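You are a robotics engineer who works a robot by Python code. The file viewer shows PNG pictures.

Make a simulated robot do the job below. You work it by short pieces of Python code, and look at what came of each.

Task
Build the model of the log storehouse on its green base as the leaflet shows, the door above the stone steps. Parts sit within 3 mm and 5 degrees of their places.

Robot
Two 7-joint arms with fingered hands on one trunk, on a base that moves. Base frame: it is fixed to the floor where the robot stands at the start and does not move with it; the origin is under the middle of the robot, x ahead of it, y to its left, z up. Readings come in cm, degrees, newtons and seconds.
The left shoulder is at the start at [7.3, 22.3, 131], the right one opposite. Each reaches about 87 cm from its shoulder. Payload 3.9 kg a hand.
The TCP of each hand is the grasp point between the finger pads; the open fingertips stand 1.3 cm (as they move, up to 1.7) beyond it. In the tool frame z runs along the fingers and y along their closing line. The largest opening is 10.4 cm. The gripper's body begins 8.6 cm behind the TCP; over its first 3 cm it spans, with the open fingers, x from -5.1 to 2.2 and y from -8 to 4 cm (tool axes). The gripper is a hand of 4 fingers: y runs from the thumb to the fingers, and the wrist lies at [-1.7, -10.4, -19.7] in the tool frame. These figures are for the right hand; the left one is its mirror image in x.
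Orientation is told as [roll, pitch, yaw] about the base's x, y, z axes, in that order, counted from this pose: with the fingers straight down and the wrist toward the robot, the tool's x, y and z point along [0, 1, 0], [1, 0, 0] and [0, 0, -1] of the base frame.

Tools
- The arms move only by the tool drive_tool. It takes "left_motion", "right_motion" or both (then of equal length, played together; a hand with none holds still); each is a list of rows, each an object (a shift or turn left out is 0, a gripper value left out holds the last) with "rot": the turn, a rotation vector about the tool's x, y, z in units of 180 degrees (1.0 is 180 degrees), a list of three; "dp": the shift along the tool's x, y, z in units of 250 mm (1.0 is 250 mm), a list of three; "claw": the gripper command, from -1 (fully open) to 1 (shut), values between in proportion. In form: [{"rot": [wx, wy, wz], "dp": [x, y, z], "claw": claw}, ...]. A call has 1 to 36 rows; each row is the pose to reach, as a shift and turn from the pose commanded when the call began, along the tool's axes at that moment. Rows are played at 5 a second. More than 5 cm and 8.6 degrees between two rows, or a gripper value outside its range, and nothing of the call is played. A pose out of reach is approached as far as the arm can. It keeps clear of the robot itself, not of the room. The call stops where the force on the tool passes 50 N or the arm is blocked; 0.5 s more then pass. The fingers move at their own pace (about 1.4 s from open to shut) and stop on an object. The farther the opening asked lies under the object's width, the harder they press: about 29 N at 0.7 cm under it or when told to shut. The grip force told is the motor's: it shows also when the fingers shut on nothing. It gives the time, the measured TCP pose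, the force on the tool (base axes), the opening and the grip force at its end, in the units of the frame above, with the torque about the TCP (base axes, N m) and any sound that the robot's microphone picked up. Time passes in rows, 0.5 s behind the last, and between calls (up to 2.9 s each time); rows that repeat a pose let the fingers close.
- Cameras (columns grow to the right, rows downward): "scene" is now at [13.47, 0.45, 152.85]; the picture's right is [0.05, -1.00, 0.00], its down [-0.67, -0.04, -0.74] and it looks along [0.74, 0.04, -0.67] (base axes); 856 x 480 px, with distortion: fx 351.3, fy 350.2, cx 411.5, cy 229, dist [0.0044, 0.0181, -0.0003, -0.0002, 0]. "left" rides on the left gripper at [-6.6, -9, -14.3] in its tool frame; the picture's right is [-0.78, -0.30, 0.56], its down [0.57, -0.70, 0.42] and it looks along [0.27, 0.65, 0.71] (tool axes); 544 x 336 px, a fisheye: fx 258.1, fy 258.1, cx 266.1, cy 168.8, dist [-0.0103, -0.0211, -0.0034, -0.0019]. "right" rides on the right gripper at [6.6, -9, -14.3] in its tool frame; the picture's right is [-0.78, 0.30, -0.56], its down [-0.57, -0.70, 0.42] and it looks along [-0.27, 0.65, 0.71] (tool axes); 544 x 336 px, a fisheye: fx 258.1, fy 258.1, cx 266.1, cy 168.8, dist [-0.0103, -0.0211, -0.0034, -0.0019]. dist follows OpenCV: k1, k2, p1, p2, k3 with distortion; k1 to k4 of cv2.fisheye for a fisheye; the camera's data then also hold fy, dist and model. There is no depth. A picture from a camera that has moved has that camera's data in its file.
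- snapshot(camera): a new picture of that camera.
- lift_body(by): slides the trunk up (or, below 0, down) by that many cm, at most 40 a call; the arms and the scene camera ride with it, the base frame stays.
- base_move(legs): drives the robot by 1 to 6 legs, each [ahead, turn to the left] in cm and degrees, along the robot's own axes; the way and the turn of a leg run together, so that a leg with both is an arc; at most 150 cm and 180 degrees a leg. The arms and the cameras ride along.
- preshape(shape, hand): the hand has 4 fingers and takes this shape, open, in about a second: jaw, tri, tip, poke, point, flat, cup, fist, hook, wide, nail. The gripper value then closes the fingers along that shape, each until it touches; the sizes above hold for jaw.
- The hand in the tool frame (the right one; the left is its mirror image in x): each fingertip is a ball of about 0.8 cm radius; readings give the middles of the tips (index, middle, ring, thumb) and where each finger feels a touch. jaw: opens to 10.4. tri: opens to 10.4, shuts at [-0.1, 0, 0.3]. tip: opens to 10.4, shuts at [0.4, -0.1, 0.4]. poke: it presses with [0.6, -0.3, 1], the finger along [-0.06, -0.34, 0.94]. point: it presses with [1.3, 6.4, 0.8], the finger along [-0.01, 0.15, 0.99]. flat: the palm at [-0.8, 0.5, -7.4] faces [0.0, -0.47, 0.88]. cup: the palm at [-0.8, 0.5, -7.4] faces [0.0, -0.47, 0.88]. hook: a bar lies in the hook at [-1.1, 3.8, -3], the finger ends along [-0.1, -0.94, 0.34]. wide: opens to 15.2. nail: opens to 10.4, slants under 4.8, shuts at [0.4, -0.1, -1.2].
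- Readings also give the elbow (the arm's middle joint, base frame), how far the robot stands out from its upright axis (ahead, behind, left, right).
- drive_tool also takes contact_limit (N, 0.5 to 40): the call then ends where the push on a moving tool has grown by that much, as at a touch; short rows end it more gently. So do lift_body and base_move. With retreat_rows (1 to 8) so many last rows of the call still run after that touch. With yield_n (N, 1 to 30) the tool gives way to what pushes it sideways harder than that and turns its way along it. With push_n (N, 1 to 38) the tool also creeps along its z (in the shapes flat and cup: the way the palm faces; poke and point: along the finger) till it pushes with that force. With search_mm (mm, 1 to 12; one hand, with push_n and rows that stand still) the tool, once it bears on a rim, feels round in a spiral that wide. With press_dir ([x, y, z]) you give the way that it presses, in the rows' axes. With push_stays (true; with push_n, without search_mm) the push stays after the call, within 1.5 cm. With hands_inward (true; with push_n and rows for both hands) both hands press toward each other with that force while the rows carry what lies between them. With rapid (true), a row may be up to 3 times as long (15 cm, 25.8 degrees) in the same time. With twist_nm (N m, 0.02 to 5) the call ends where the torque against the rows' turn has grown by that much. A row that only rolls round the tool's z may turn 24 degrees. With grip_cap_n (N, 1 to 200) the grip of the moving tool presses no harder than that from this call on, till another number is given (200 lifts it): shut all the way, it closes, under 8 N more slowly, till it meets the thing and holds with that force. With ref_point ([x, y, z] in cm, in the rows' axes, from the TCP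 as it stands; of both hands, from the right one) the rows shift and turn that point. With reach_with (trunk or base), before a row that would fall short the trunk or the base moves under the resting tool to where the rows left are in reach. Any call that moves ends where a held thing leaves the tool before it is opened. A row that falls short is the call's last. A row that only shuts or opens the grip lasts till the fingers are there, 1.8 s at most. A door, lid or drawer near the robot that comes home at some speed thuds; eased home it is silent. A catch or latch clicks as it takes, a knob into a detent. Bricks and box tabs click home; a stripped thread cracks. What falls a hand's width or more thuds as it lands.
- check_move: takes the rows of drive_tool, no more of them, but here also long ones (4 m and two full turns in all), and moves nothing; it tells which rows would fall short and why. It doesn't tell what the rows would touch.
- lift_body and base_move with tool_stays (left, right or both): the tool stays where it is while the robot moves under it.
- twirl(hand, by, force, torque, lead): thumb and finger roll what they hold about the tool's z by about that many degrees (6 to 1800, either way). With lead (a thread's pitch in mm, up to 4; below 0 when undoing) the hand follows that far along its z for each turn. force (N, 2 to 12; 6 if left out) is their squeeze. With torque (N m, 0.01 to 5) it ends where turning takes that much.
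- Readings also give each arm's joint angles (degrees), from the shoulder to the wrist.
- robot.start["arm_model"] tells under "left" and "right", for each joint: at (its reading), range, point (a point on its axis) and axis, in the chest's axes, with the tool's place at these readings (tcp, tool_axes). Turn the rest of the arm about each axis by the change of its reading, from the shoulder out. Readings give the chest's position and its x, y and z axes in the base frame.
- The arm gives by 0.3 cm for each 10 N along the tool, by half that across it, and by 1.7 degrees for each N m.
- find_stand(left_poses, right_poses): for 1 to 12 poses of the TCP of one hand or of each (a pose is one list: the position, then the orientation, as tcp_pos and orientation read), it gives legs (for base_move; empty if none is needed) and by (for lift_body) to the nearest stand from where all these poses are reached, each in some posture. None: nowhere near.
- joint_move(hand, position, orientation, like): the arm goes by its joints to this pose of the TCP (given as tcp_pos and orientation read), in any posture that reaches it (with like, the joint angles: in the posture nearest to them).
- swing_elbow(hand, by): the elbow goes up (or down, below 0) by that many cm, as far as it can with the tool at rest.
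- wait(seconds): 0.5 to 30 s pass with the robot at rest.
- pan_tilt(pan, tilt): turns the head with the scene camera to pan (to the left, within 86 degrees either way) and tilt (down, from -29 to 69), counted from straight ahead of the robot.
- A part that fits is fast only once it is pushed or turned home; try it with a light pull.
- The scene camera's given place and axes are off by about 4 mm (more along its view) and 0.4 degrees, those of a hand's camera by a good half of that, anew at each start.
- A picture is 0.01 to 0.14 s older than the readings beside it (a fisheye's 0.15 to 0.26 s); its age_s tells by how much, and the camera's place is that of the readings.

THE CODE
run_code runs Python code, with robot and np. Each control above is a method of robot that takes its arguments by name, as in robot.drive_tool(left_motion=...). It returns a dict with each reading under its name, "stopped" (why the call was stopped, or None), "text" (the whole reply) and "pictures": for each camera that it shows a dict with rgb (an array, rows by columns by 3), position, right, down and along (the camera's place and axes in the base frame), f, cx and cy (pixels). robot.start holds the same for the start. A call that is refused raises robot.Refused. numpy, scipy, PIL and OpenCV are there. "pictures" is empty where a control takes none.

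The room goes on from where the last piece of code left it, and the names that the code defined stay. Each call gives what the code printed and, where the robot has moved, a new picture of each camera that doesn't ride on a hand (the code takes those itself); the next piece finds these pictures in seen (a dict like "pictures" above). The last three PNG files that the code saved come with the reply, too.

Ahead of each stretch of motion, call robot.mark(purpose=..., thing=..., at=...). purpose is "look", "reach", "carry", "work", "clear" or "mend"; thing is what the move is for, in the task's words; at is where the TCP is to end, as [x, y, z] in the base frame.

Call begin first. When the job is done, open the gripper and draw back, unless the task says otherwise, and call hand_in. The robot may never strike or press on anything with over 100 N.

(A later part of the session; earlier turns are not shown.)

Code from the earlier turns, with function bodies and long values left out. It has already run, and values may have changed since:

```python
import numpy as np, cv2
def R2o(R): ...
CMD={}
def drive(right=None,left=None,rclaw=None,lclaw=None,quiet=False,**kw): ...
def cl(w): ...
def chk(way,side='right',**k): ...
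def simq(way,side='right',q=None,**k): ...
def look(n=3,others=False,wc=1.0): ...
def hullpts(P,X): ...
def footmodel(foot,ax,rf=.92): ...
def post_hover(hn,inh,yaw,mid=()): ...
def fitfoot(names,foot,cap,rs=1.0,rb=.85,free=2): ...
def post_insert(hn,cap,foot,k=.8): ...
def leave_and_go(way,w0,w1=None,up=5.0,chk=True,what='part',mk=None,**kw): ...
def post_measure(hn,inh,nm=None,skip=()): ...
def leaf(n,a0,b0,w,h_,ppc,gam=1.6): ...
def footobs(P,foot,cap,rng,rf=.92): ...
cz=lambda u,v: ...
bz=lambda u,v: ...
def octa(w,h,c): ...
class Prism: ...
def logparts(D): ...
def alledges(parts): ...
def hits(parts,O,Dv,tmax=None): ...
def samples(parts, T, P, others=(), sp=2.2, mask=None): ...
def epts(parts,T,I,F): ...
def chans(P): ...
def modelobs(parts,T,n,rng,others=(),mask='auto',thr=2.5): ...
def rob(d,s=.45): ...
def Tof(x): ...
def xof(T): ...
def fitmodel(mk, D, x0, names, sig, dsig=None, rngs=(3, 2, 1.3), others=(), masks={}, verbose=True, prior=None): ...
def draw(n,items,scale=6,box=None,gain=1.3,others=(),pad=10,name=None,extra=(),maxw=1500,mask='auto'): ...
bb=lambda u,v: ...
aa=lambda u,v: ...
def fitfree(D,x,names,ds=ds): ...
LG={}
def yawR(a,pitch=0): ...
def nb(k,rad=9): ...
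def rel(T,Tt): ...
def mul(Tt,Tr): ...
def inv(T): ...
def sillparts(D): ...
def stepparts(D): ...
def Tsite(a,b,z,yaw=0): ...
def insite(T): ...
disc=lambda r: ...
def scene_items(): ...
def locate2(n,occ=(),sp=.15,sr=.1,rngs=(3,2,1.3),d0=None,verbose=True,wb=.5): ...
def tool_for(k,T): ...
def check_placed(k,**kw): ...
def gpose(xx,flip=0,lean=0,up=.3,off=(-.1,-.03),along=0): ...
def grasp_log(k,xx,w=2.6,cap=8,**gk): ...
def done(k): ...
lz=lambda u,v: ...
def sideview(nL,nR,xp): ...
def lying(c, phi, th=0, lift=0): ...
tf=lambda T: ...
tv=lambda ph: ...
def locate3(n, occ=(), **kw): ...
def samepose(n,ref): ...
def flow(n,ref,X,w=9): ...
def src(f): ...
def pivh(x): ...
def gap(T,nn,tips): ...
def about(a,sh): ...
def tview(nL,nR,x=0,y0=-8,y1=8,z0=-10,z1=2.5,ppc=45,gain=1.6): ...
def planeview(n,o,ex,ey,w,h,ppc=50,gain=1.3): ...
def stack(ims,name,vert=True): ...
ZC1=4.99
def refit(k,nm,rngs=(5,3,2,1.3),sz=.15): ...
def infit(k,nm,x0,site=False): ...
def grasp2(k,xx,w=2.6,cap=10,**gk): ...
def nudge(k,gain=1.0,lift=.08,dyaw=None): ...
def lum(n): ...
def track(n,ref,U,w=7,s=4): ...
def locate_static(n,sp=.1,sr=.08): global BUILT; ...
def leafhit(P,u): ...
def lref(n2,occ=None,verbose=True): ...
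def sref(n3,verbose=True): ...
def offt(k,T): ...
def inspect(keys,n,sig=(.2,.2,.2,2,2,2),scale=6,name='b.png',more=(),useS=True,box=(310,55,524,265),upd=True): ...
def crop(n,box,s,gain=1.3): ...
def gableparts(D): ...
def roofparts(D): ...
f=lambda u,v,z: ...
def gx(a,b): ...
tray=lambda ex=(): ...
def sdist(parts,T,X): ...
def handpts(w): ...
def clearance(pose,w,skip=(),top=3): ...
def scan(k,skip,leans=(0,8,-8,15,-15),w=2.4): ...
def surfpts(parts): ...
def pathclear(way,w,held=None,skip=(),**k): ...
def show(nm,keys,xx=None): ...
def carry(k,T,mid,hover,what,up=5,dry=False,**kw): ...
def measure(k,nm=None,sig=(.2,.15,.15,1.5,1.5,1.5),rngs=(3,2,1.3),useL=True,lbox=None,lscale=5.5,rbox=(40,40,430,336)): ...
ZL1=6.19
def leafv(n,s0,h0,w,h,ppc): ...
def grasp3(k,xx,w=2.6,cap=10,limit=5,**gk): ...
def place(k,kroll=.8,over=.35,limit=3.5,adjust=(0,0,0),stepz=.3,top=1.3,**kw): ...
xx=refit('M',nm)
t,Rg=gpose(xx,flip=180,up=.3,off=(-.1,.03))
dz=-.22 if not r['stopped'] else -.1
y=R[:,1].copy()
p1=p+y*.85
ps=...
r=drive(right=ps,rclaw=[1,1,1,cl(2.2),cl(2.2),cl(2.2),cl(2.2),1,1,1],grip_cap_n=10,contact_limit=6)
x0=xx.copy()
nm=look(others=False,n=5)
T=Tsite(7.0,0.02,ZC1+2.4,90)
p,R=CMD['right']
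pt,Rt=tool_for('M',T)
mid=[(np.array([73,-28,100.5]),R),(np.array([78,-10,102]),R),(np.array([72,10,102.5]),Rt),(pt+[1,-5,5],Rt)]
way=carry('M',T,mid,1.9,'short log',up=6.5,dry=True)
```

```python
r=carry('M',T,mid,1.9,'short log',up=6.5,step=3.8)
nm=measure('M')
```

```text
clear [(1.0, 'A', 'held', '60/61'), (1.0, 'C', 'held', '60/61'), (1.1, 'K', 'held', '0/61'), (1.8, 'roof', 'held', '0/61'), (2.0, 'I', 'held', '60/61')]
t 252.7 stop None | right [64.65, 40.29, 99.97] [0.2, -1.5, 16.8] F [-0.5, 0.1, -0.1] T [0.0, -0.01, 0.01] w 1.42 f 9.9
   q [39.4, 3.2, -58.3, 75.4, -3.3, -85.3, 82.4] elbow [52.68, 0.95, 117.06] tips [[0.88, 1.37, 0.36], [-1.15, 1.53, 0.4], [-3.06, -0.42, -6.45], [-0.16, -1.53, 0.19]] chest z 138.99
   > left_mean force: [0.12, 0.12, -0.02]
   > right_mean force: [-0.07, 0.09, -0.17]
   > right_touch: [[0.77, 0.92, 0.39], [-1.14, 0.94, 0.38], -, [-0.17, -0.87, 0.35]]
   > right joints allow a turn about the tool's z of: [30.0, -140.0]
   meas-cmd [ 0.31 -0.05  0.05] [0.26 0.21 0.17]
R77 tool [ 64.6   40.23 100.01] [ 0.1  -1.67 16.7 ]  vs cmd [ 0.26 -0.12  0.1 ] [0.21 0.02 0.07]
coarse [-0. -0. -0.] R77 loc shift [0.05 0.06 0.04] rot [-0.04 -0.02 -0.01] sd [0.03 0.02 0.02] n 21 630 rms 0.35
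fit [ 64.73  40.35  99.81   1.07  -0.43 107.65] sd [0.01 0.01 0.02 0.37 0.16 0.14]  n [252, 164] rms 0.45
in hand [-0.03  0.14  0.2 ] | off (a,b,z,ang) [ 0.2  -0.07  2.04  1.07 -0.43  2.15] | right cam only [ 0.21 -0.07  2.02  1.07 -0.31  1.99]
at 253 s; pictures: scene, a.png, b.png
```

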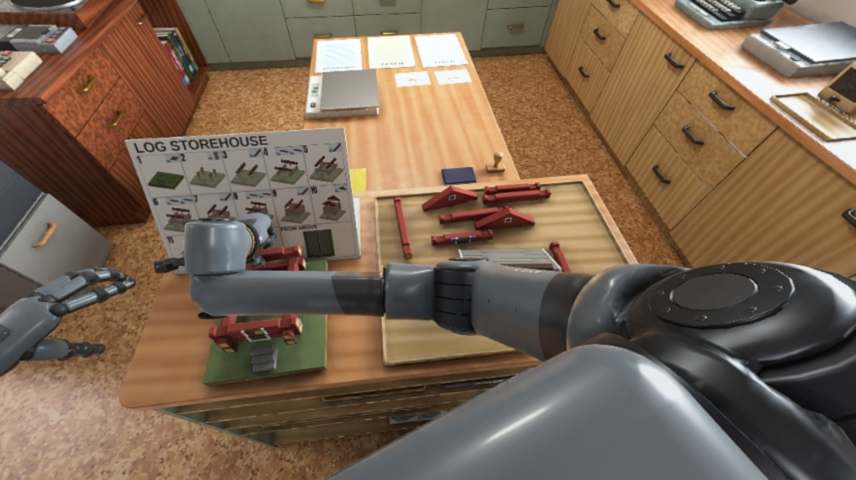

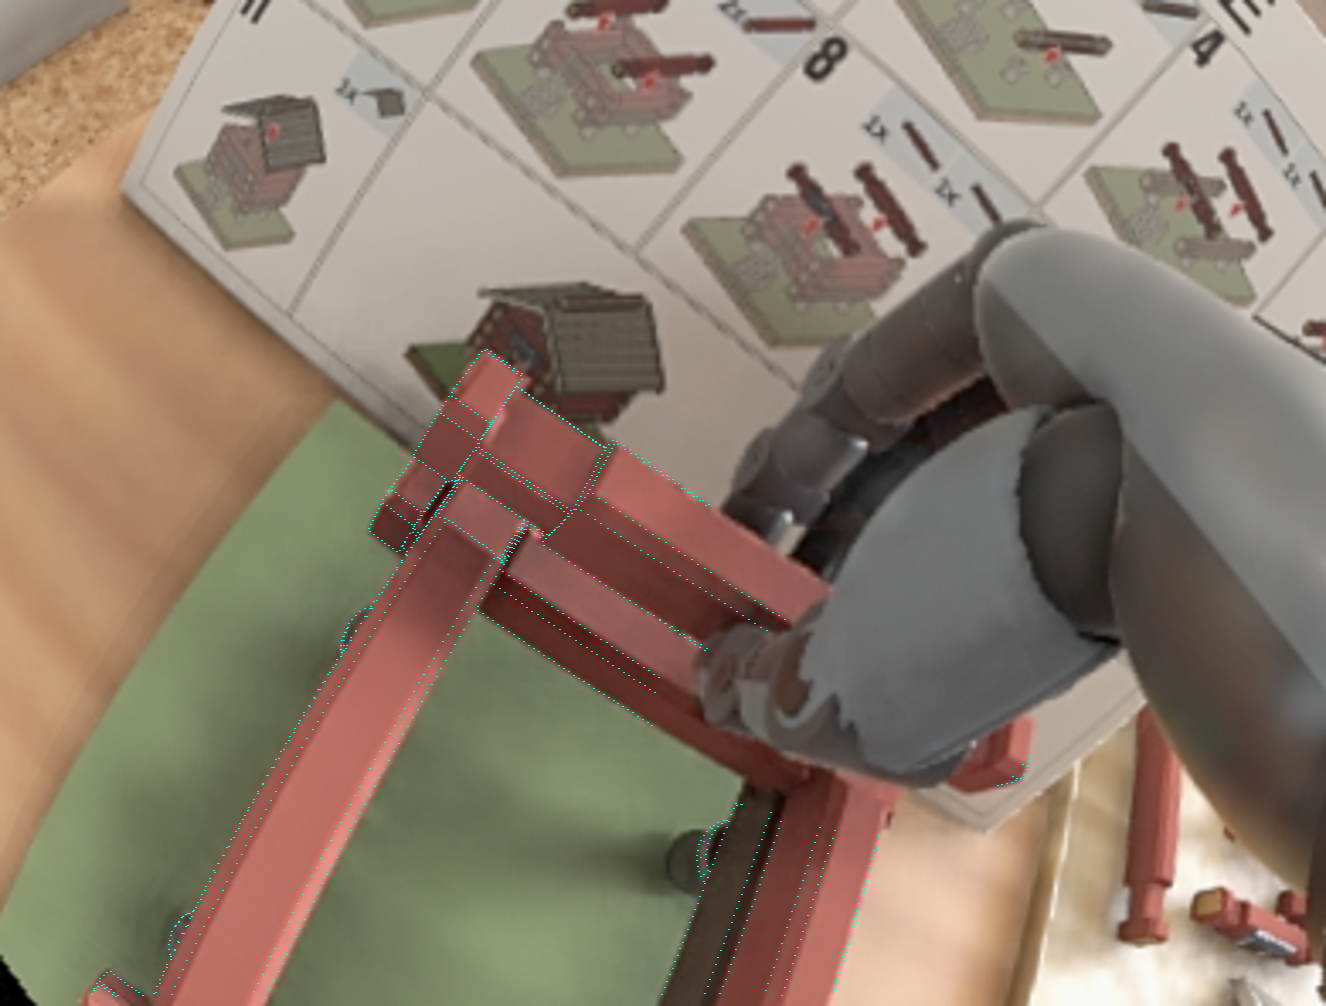

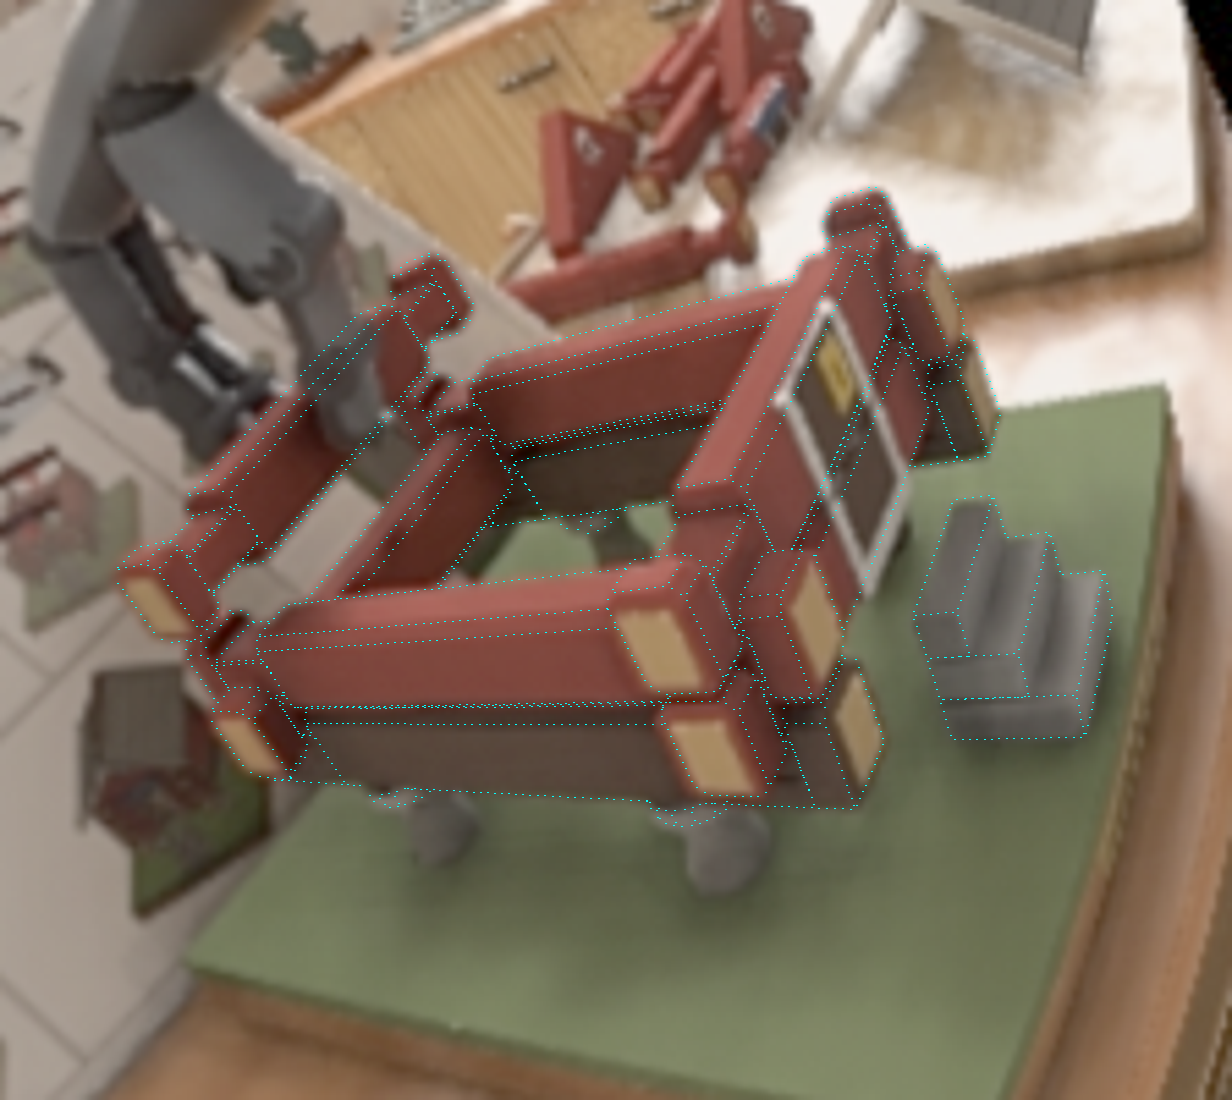

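```python
r=place('M')
nm=check_placed('M')
```

```text
t 254.9 stop stopped in row 9 (right hand): the force on the tool changed by as much as was asked; the commanded pose now lies on the row's line, as far along as the tool got | right [64.36, 40.46, 98.0] [-0.4, -2.3, 14.4] F [-0.1, -1.4, 1.1] T [-0.03, 0.0, 0.03] w 1.37 f 9.7
   q [39.9, 1.7, -60.5, 71.0, -4.1, -84.4, 86.5] elbow [52.38, 1.46, 117.22] tips [[0.88, 1.37, 0.36], [-1.15, 1.53, 0.4], [-3.06, -0.42, -6.45], [-0.1, -1.47, 0.3]] chest z 138.96
   > right_touch: [[0.76, 0.84, 0.35], [-1.05, 0.93, 0.29], -, [-0.16, -0.88, 0.22]]
   > right joints allow a turn about the tool's z of: [30.0, -140.0]
   > stopped in row 9 (right hand): the force on the tool changed by as much as was asked; the commanded pose now lies on the row's line, as far along as the tool got
   meas-cmd [-0.    0.1   0.39] [-0.09  0.22 -0.16]
   (synced)
R78 tool [64.26 40.5  98.09] [-0.31 -2.38 14.32]  vs cmd [-0.1   0.04  0.09] [ 0.11 -0.05 -0.08]
coarse [-0. -0. -0.] R78 loc shift [ 0.    0.03 -0.01] rot [-0.07 -0.02 -0.05] sd [0.03 0.02 0.02] n 20 591 rms 0.37
fit [ 64.48  40.48  97.83   0.6   -0.21 105.04] sd [0.01 0.01 0.02 0.38 0.18 0.17]  n [225, 144] rms 0.48
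in hand [-0.03  0.14  0.21] | off (a,b,z,ang) [-0.01  0.13  0.06  0.6  -0.21 -0.45] | right cam only [-0.09  0.13  0.19  0.38 -1.07  0.13]
at 255 s; pictures: scene, a.png, b.png
```

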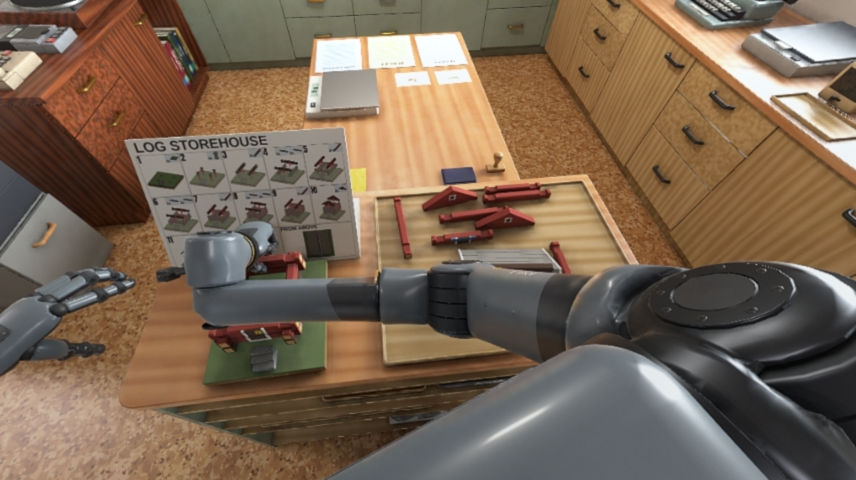

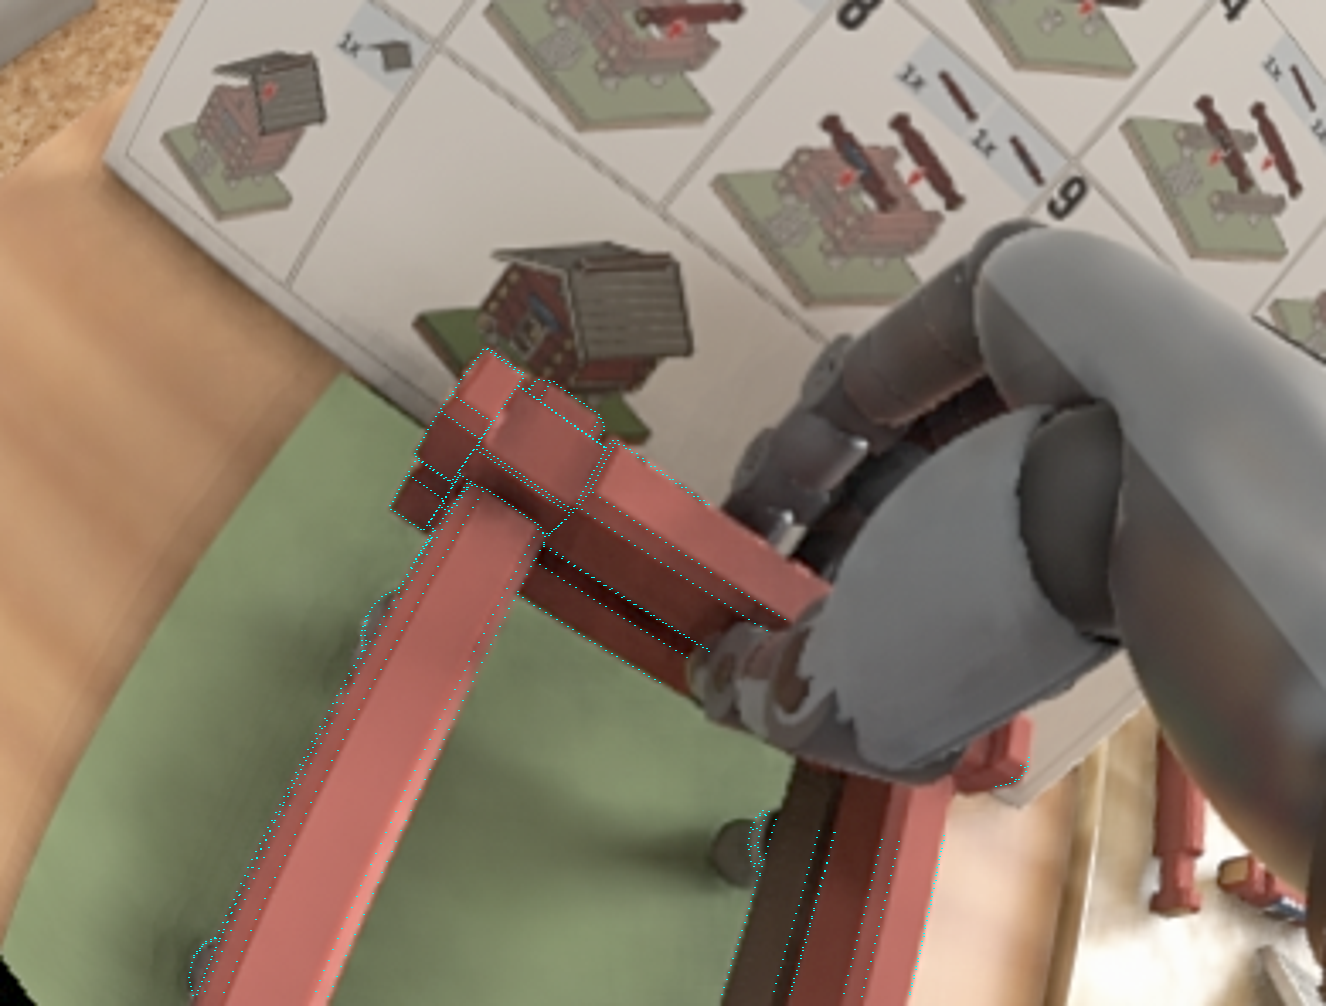

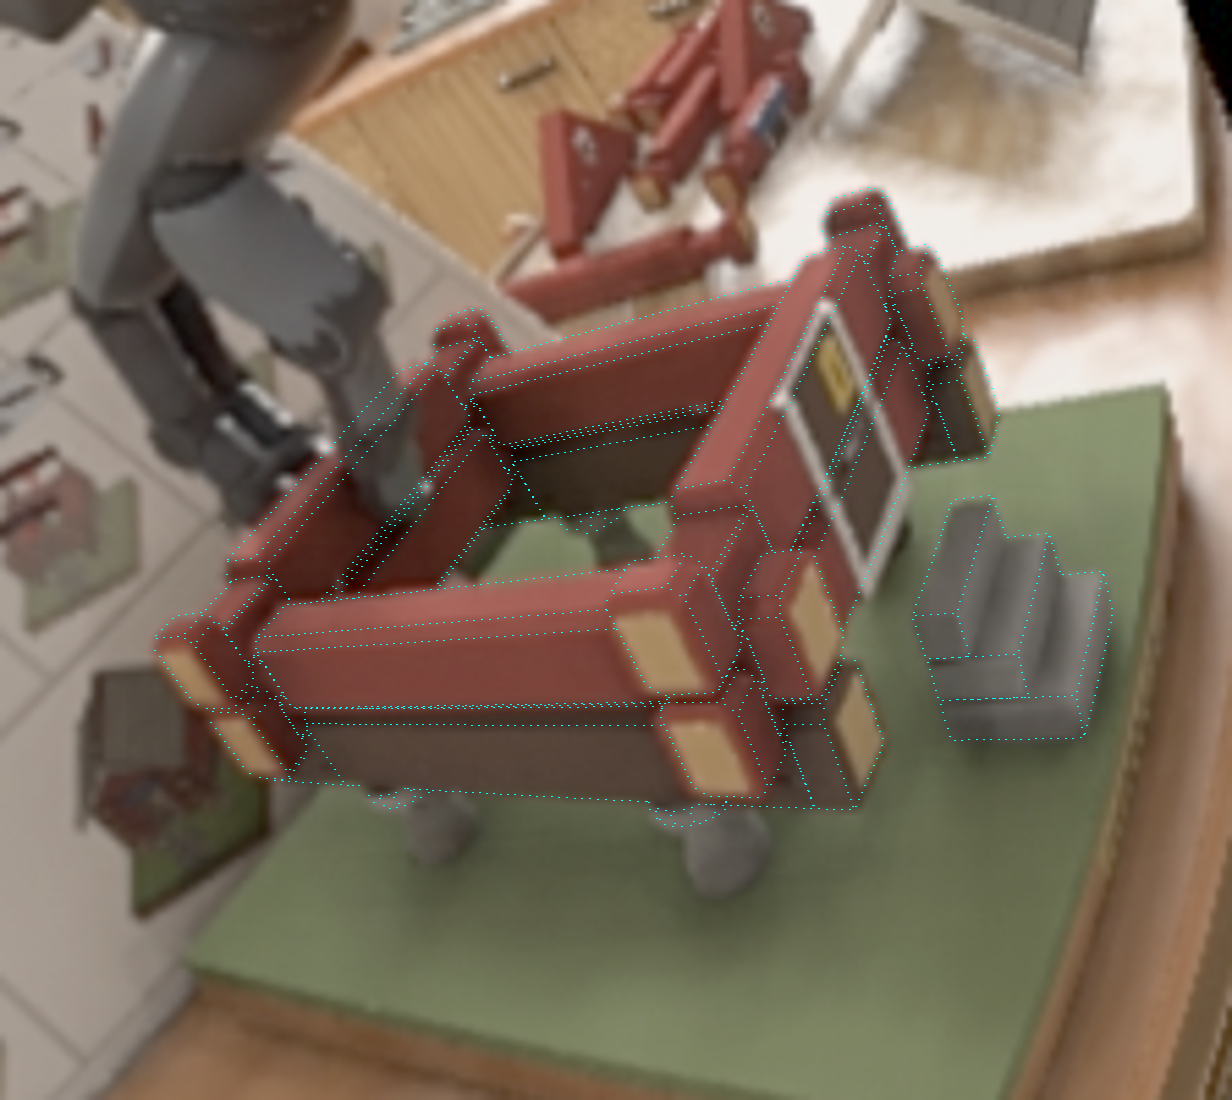

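```python
done('M')
xB=LG['B']['x']; t,Rg=gpose(xB,flip=0,up=.05,off=(-.1,.15)); print(t,R2o(Rg))
p,R=CMD['right']
way=[(np.array([72,15,102]),yawR(75)),(t+[-.5,-1,7.5],Rg),(t+[0,0,3.8],Rg)]
pathclear([(p+[0,0,5],R)]+way,2.6,skip=('M',)); print(chk([(p+[0,0,5],R)]+way+[(t,Rg)]))
print(simq([(p+[0,0,5],R)]+way+[(t,Rg)])[::2].round(0))
```

```text
[83.24581226 14.89943835 90.2       ] [  0.           0.         107.05681858]
clear [(1.4, 'I', 'middle', '0/33'), (2.2, 'B', 'middle', '32/33'), (2.9, 'C', 'middle', '0/33'), (3.0, 'A', 'index', '0/33'), (3.7, 'dk1', 'index', '0/33')]
every row is in reach
right fingertips at the last pose, as now bent (base frame): [[82.2, 16.0, 89.8], [84.0, 16.6, 89.8], [86.3, 15.4, 96.7], [83.9, 13.5, 89.9]]
[[ 40.   2. -60.  73.  -4. -87.  86.   0.  53.   2. 118.]
 [ 36.  13. -57.  92.  -1. -87.  74.   0.  55.  -4. 117.]
 [ 29.  29. -54. 107.   7. -77.  59.   0.  57. -12. 117.]
 [ 23.  44. -50. 116.  20. -64.  44.   0.  58. -20. 119.]
 [ 20.  59. -46. 121.  40. -51.  24.   0.  59. -26. 125.]
 [ 24.  65. -45. 113.  66. -44.  -7.   0.  61. -27. 128.]
 [ 31.  58. -43.  94.  88. -53. -42.   0.  62. -23. 127.]
 [ 37.  46. -44.  71.  94. -59. -64.   0.  63. -17. 124.]
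 [ 37.  42. -45.  64.  94. -58. -69.   0.  63. -15. 123.]]
at 255 s; pictures: scene
```

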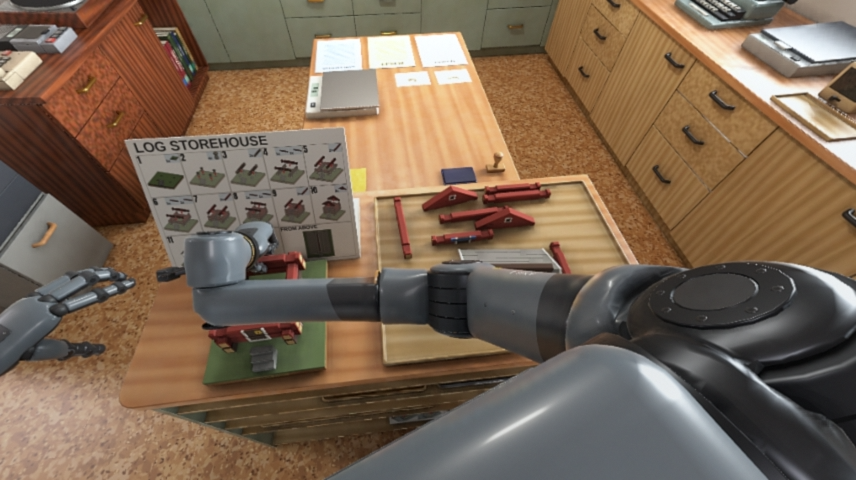

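```python
r=leave_and_go(way,2.6,2.7,what='short log',mk=('long log',t.round(1)),rnd=3)
nm=look(others=True,n=6)
inspect(['M','J','A','C'],nm)
xx=refit('B',nm)
show(nm,['B','E','F','g1'],xx)
```

```text
t 259.8 stop None | right [83.37, 14.98, 93.99] [-0.3, -0.3, 107.2] F [0.2, -0.4, -0.4] T [0.0, 0.0, -0.02] w 2.57 f 0.0
   q [40.4, 49.4, -49.7, 71.8, 99.2, -56.0, -64.5] elbow [63.7, -17.09, 125.75] tips [[0.87, 2.03, 0.36], [-1.09, 2.14, 0.37], [-2.96, -0.72, -5.43], [-0.01, -2.2, 0.28]] chest z 138.91
   > right joints allow a turn about the tool's z of: [210.0, -40.0]
   meas-cmd [ 0.12  0.08 -0.01] [ 0.38 -0.2   0.14]
R79 tool [83.35 14.81 94.14] [ -0.24  -0.35 107.18]  vs cmd [ 0.1  -0.09  0.14] [ 0.4  -0.13  0.12]
M off (a,b,z, angles) [ 0.03  0.13 -0.    1.13  0.17 -0.67]
J off (a,b,z, angles) [ 0.05 -0.1   0.03  0.95 -0.48 -0.05]
A off (a,b,z, angles) [ 0.14  0.06  0.    0.75 -0.03  0.17]
C off (a,b,z, angles) [-0.06  0.03  0.06 -1.57 -0.08  0.29]
fit [83.2  14.9  89.74 -0.23  0.02 17.57] sd [0.02 0.03 0.07 0.33 0.29 0.17]  n [286] rms 0.41
at 260 s; pictures: scene, b.png, a.png
```

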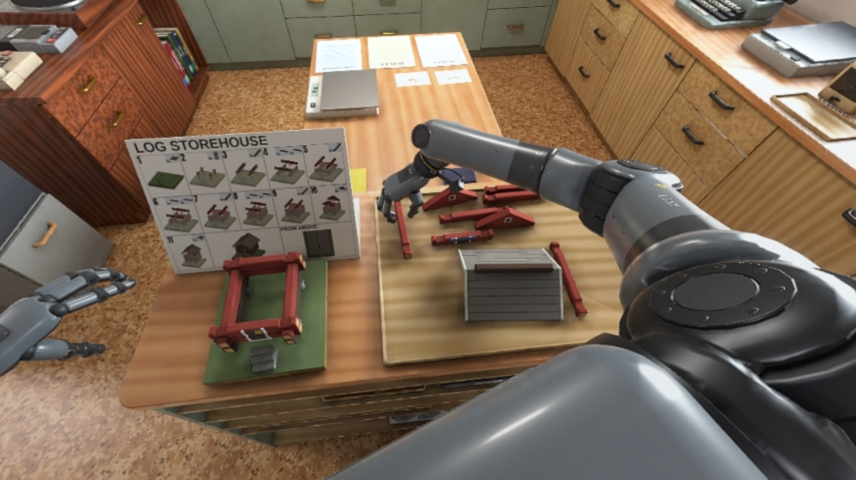

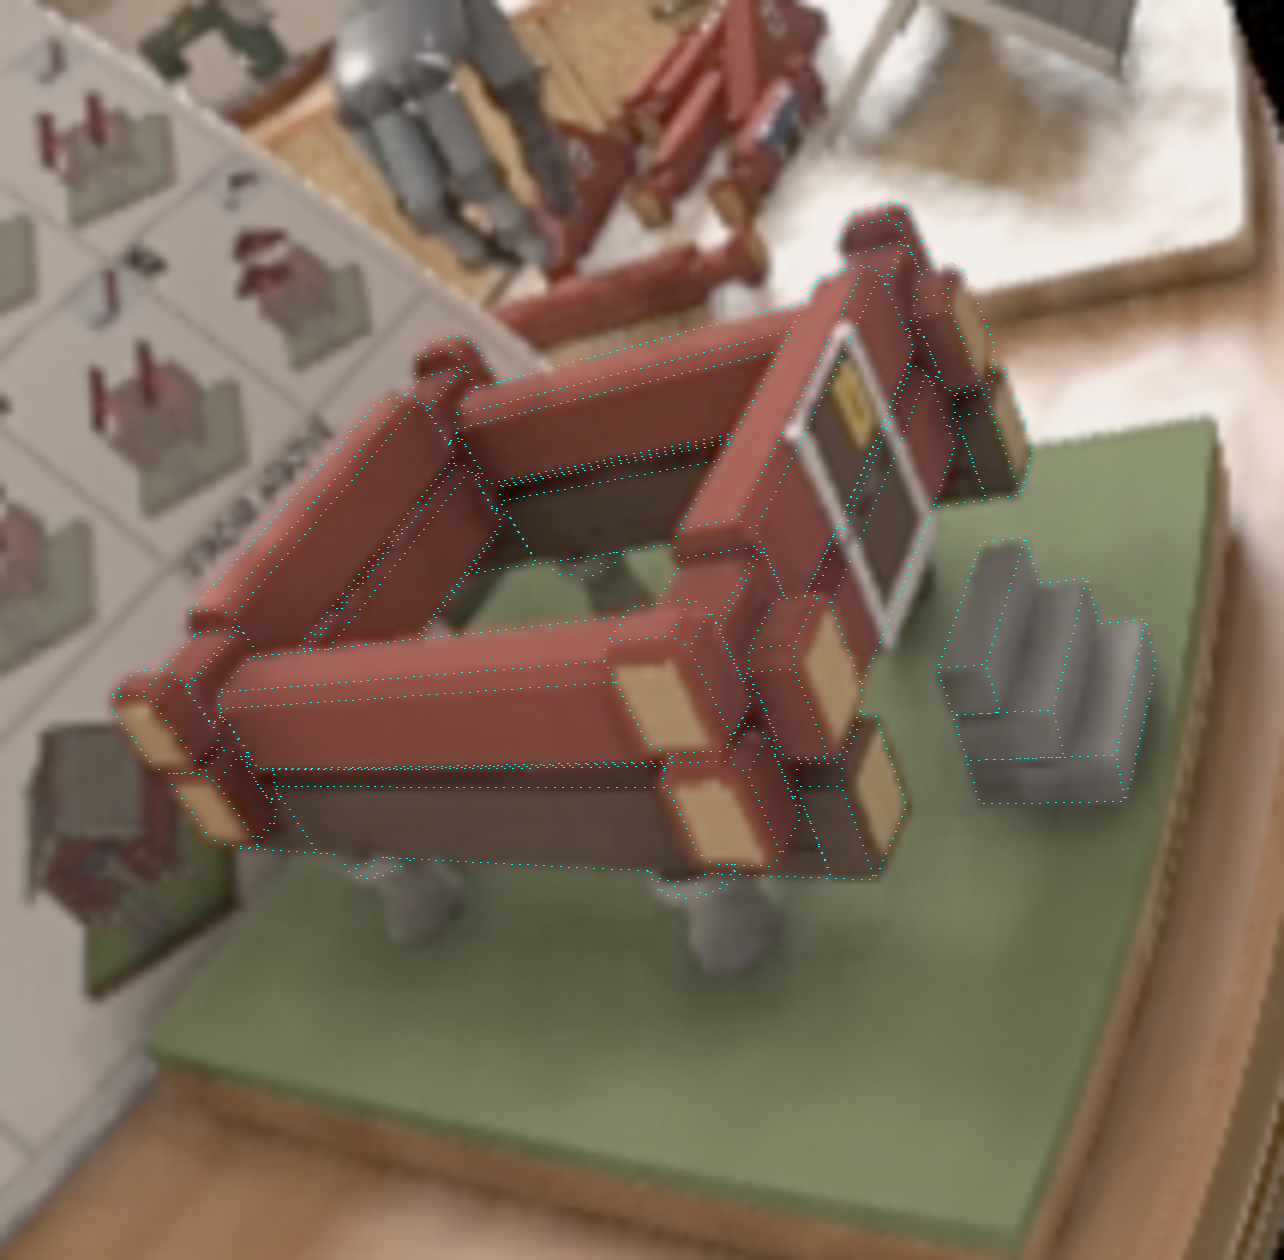

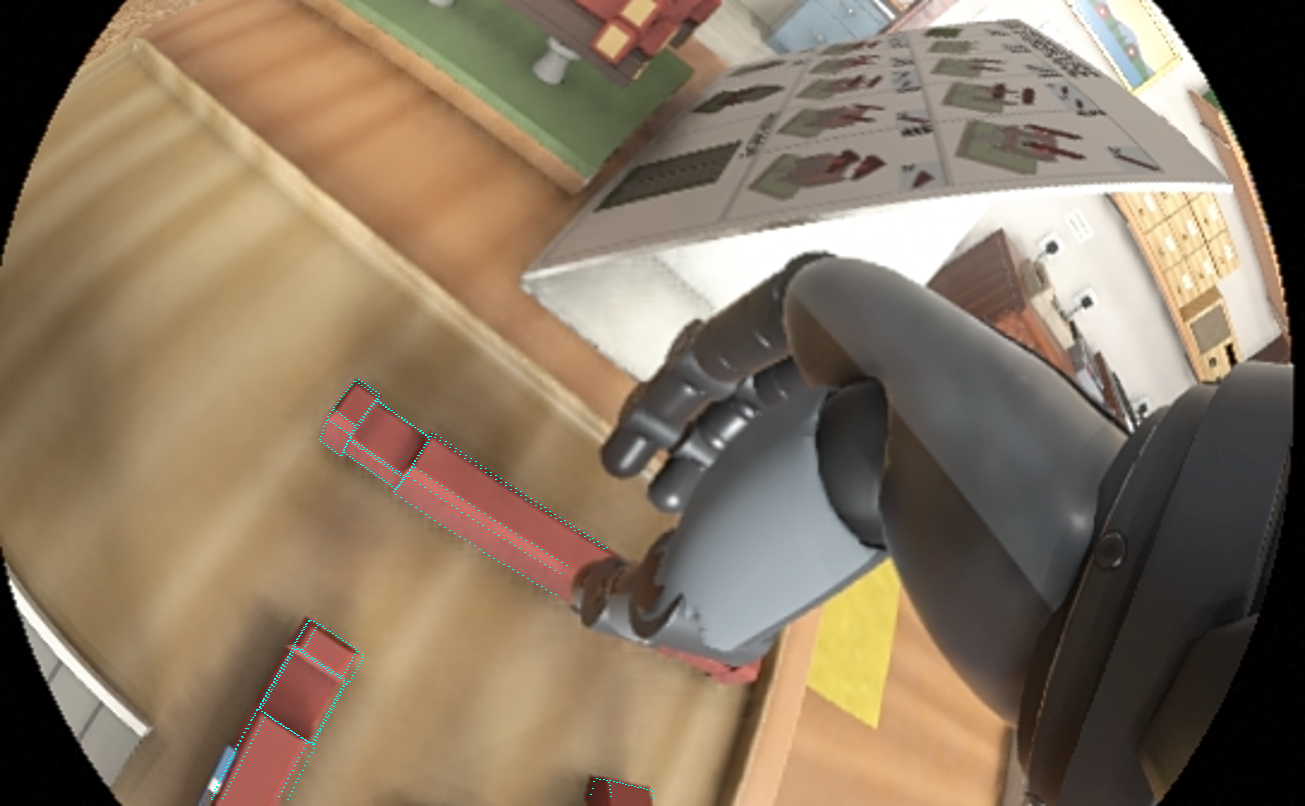

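```python
xx[3:5]=0; LG['B']['x']=xx.copy()
nm=grasp2('B',xx,flip=0,up=0.0)
T=Tsite(0,-5.5+.04,ZL1+2.4,.5)
p,R=CMD['right']; pt,Rt=tool_for('B',T); print(pt,R2o(Rt))
mid=[(np.array([68,13.5,101.]),R),(pt+[1.5,-7,4.6],Rt)]
way=carry('B',T,mid,1.9,'long log',up=5,dry=True); print(simq(way)[::2].round(0))
```

```text
t 263.4 stop None | right [83.38, 14.68, 90.13] [0.4, 0.2, 107.6] F [-0.1, 1.1, 0.9] T [-0.02, -0.04, -0.01] w 1.32 f 10.1
   q [40.2, 44.1, -50.0, 63.4, 99.0, -55.9, -70.0] elbow [63.36, -15.41, 123.91] tips [[0.86, 1.5, 0.45], [-1.16, 1.44, 0.46], [-2.97, -0.68, -6.14], [0.02, -1.52, 0.31]] chest z 138.91
   > left_mean force: [-0.04, 0.15, -0.29]
   > right_mean force: [0.0, -0.04, -0.02]
   > right_touch: [[0.85, 0.84, 0.41], [-1.09, 0.9, 0.37], -, [0.03, -0.86, 0.22]]
   > right joints allow a turn about the tool's z of: [190.0, -30.0]
   meas-cmd [ 0.23 -0.04  0.04] [-0.31  0.32  0.03]
R80 tool [83.31 14.74 89.99] [  0.32   0.17 107.62]  vs cmd [ 0.16  0.02 -0.1 ] [-0.26  0.25  0.04]
spread [0.   0.   0.   0.   0.01 0.01]
fit [83.32 14.84 89.87 -2.75  0.01 17.18] sd [0.01 0.02 0.03 0.38 0.2  0.13]  n [320] rms 0.43
in hand [-0.08  0.11  0.21] [ 177.4    0.3 -179.6]
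[59.19158514 33.07116576 99.17340102] [  0.29133087  -2.57513874 106.42867368]
clear [(0.9, 'M', 'held', '31/32'), (1.0, 'J', 'held', '31/32'), (1.9, 'C', 'held', '31/32'), (3.2, 'I', 'held', '31/32'), (3.3, 'D', 'held', '31/32')]
15 rows
[[ 40.  46. -50.  67.  99. -56. -68.   0.  64. -16. 125.]
 [ 36.  57. -49.  90.  96. -54. -54.   0.  63. -22. 127.]
 [ 30.  67. -49. 111.  88. -49. -39.   0.  62. -26. 129.]
 [ 30.  65. -51. 121.  77. -48. -24.   0.  62. -26. 128.]
 [ 34.  54. -55. 120.  66. -51. -12.   0.  63. -21. 125.]
 [ 41.  41. -59. 111.  60. -53.  -6.   0.  63. -14. 123.]
 [ 41.  38. -61. 106.  58. -51.  -7.   0.  62. -12. 122.]]
at 263 s; pictures: scene, a.png
```

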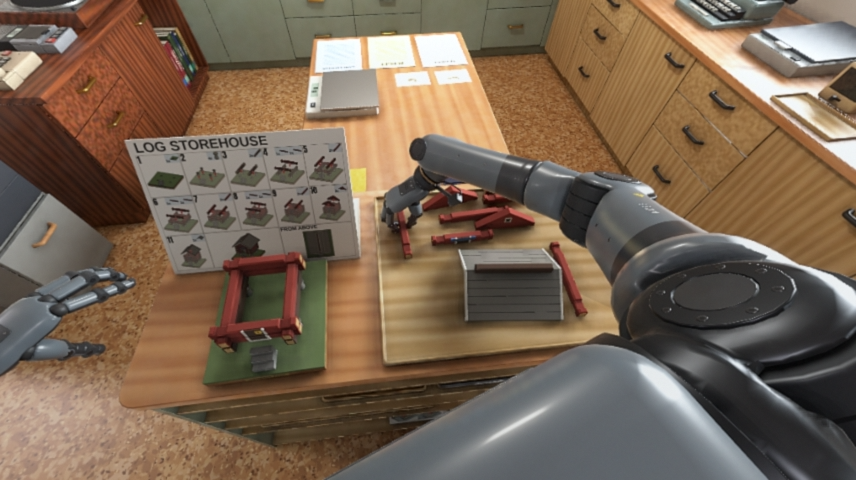

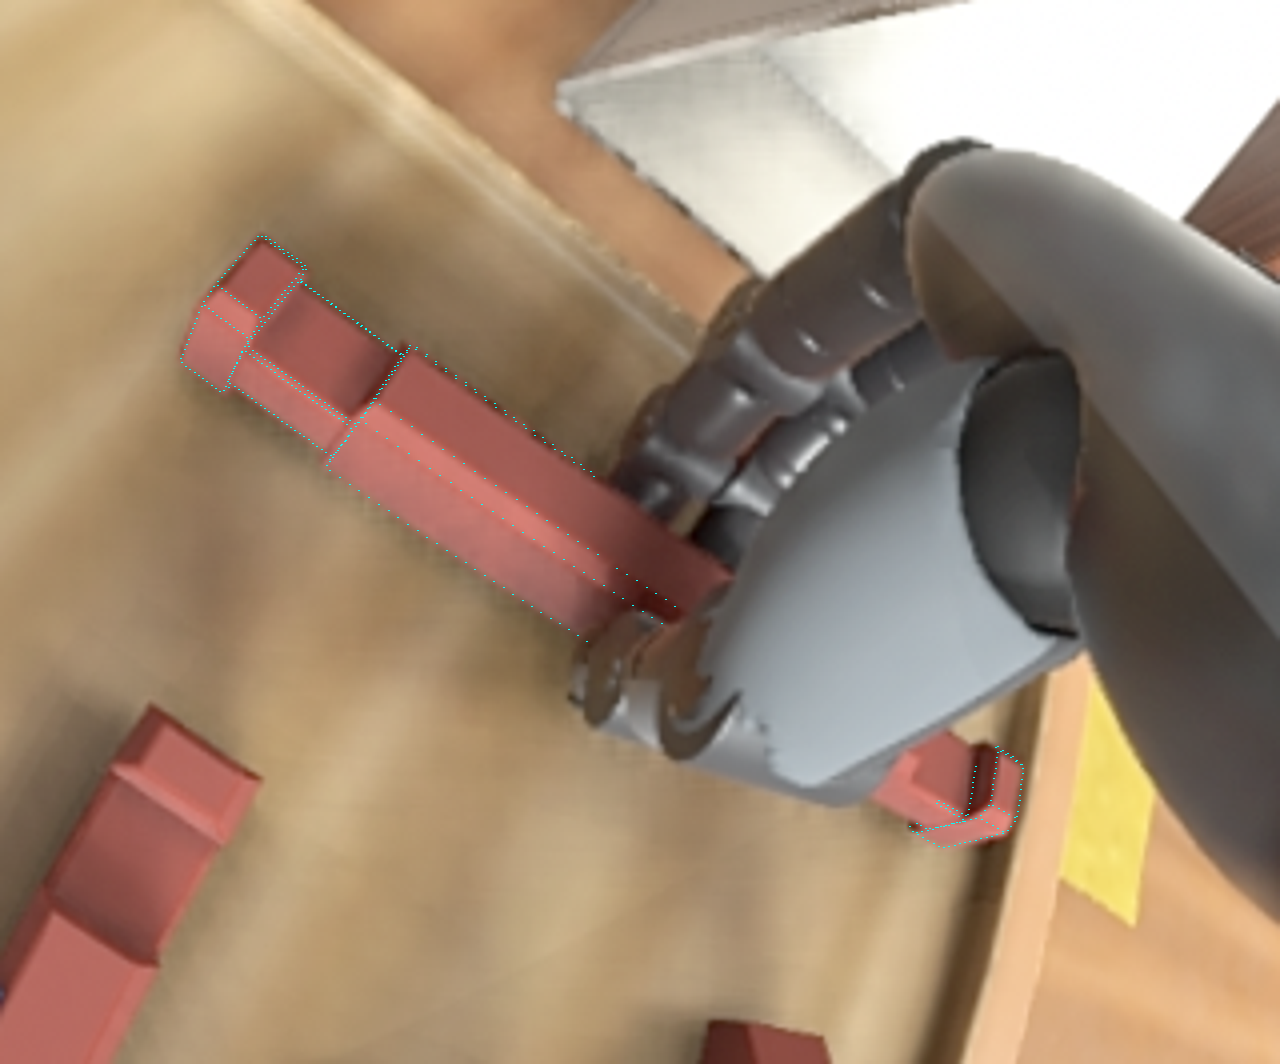

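```python
r=carry('B',T,mid,1.9,'long log',up=5,step=3.5)
nm=measure('B')
```

```text
clear [(0.9, 'M', 'held', '31/32'), (1.0, 'J', 'held', '31/32'), (1.9, 'C', 'held', '31/32'), (3.2, 'I', 'held', '31/32'), (3.3, 'D', 'held', '31/32')]
t 267.0 stop None | right [59.08, 33.12, 100.96] [-0.1, -2.3, 106.6] F [1.3, -0.4, 0.2] T [0.02, 0.02, -0.01] w 1.32 f 10.0
   q [42.1, 38.0, -62.7, 106.2, 58.1, -50.1, -6.1] elbow [62.6, -12.62, 123.07] tips [[0.86, 1.5, 0.45], [-1.1, 1.41, 0.43], [-3.0, -0.54, -6.44], [0.02, -1.52, 0.31]] chest z 138.91
   > left_mean force: [0.07, -0.04, -0.16]
   > right_mean force: [0.14, 0.61, -0.5]
   > right_touch: [[0.83, 0.84, 0.44], [-1.03, 0.84, 0.4], -, [0.03, -0.92, 0.33]]
   > right joints allow a turn about the tool's z of: [130.0, -170.0]
   meas-cmd [-0.11  0.05 -0.11] [-0.15 -0.45  0.15]
R81 tool [ 59.15  33.27 100.99] [ -0.07  -2.31 106.66]  vs cmd [-0.04  0.2  -0.09] [-0.15 -0.42  0.21]
coarse [ 0.2 -0.1 -0. ] R81 loc shift [ 0.01  0.06 -0.08] rot [-0.03  0.16  0.03] sd [0.03 0.02 0.02] n 44 784 rms 0.35
fit [ 59.38  33.23 100.71  -0.8   -1.61  15.76] sd [0.01 0.01 0.01 0.38 0.09 0.07]  n [325, 212] rms 0.49
in hand [-0.11  0.1   0.21] | off (a,b,z,ang) [ 0.14 -0.02  1.74 -0.8  -1.61 -0.23] | right cam only [ 0.14 -0.01  1.72 -0.85 -1.42 -0.15]
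at 267 s; pictures: scene, a.png, b.png
```

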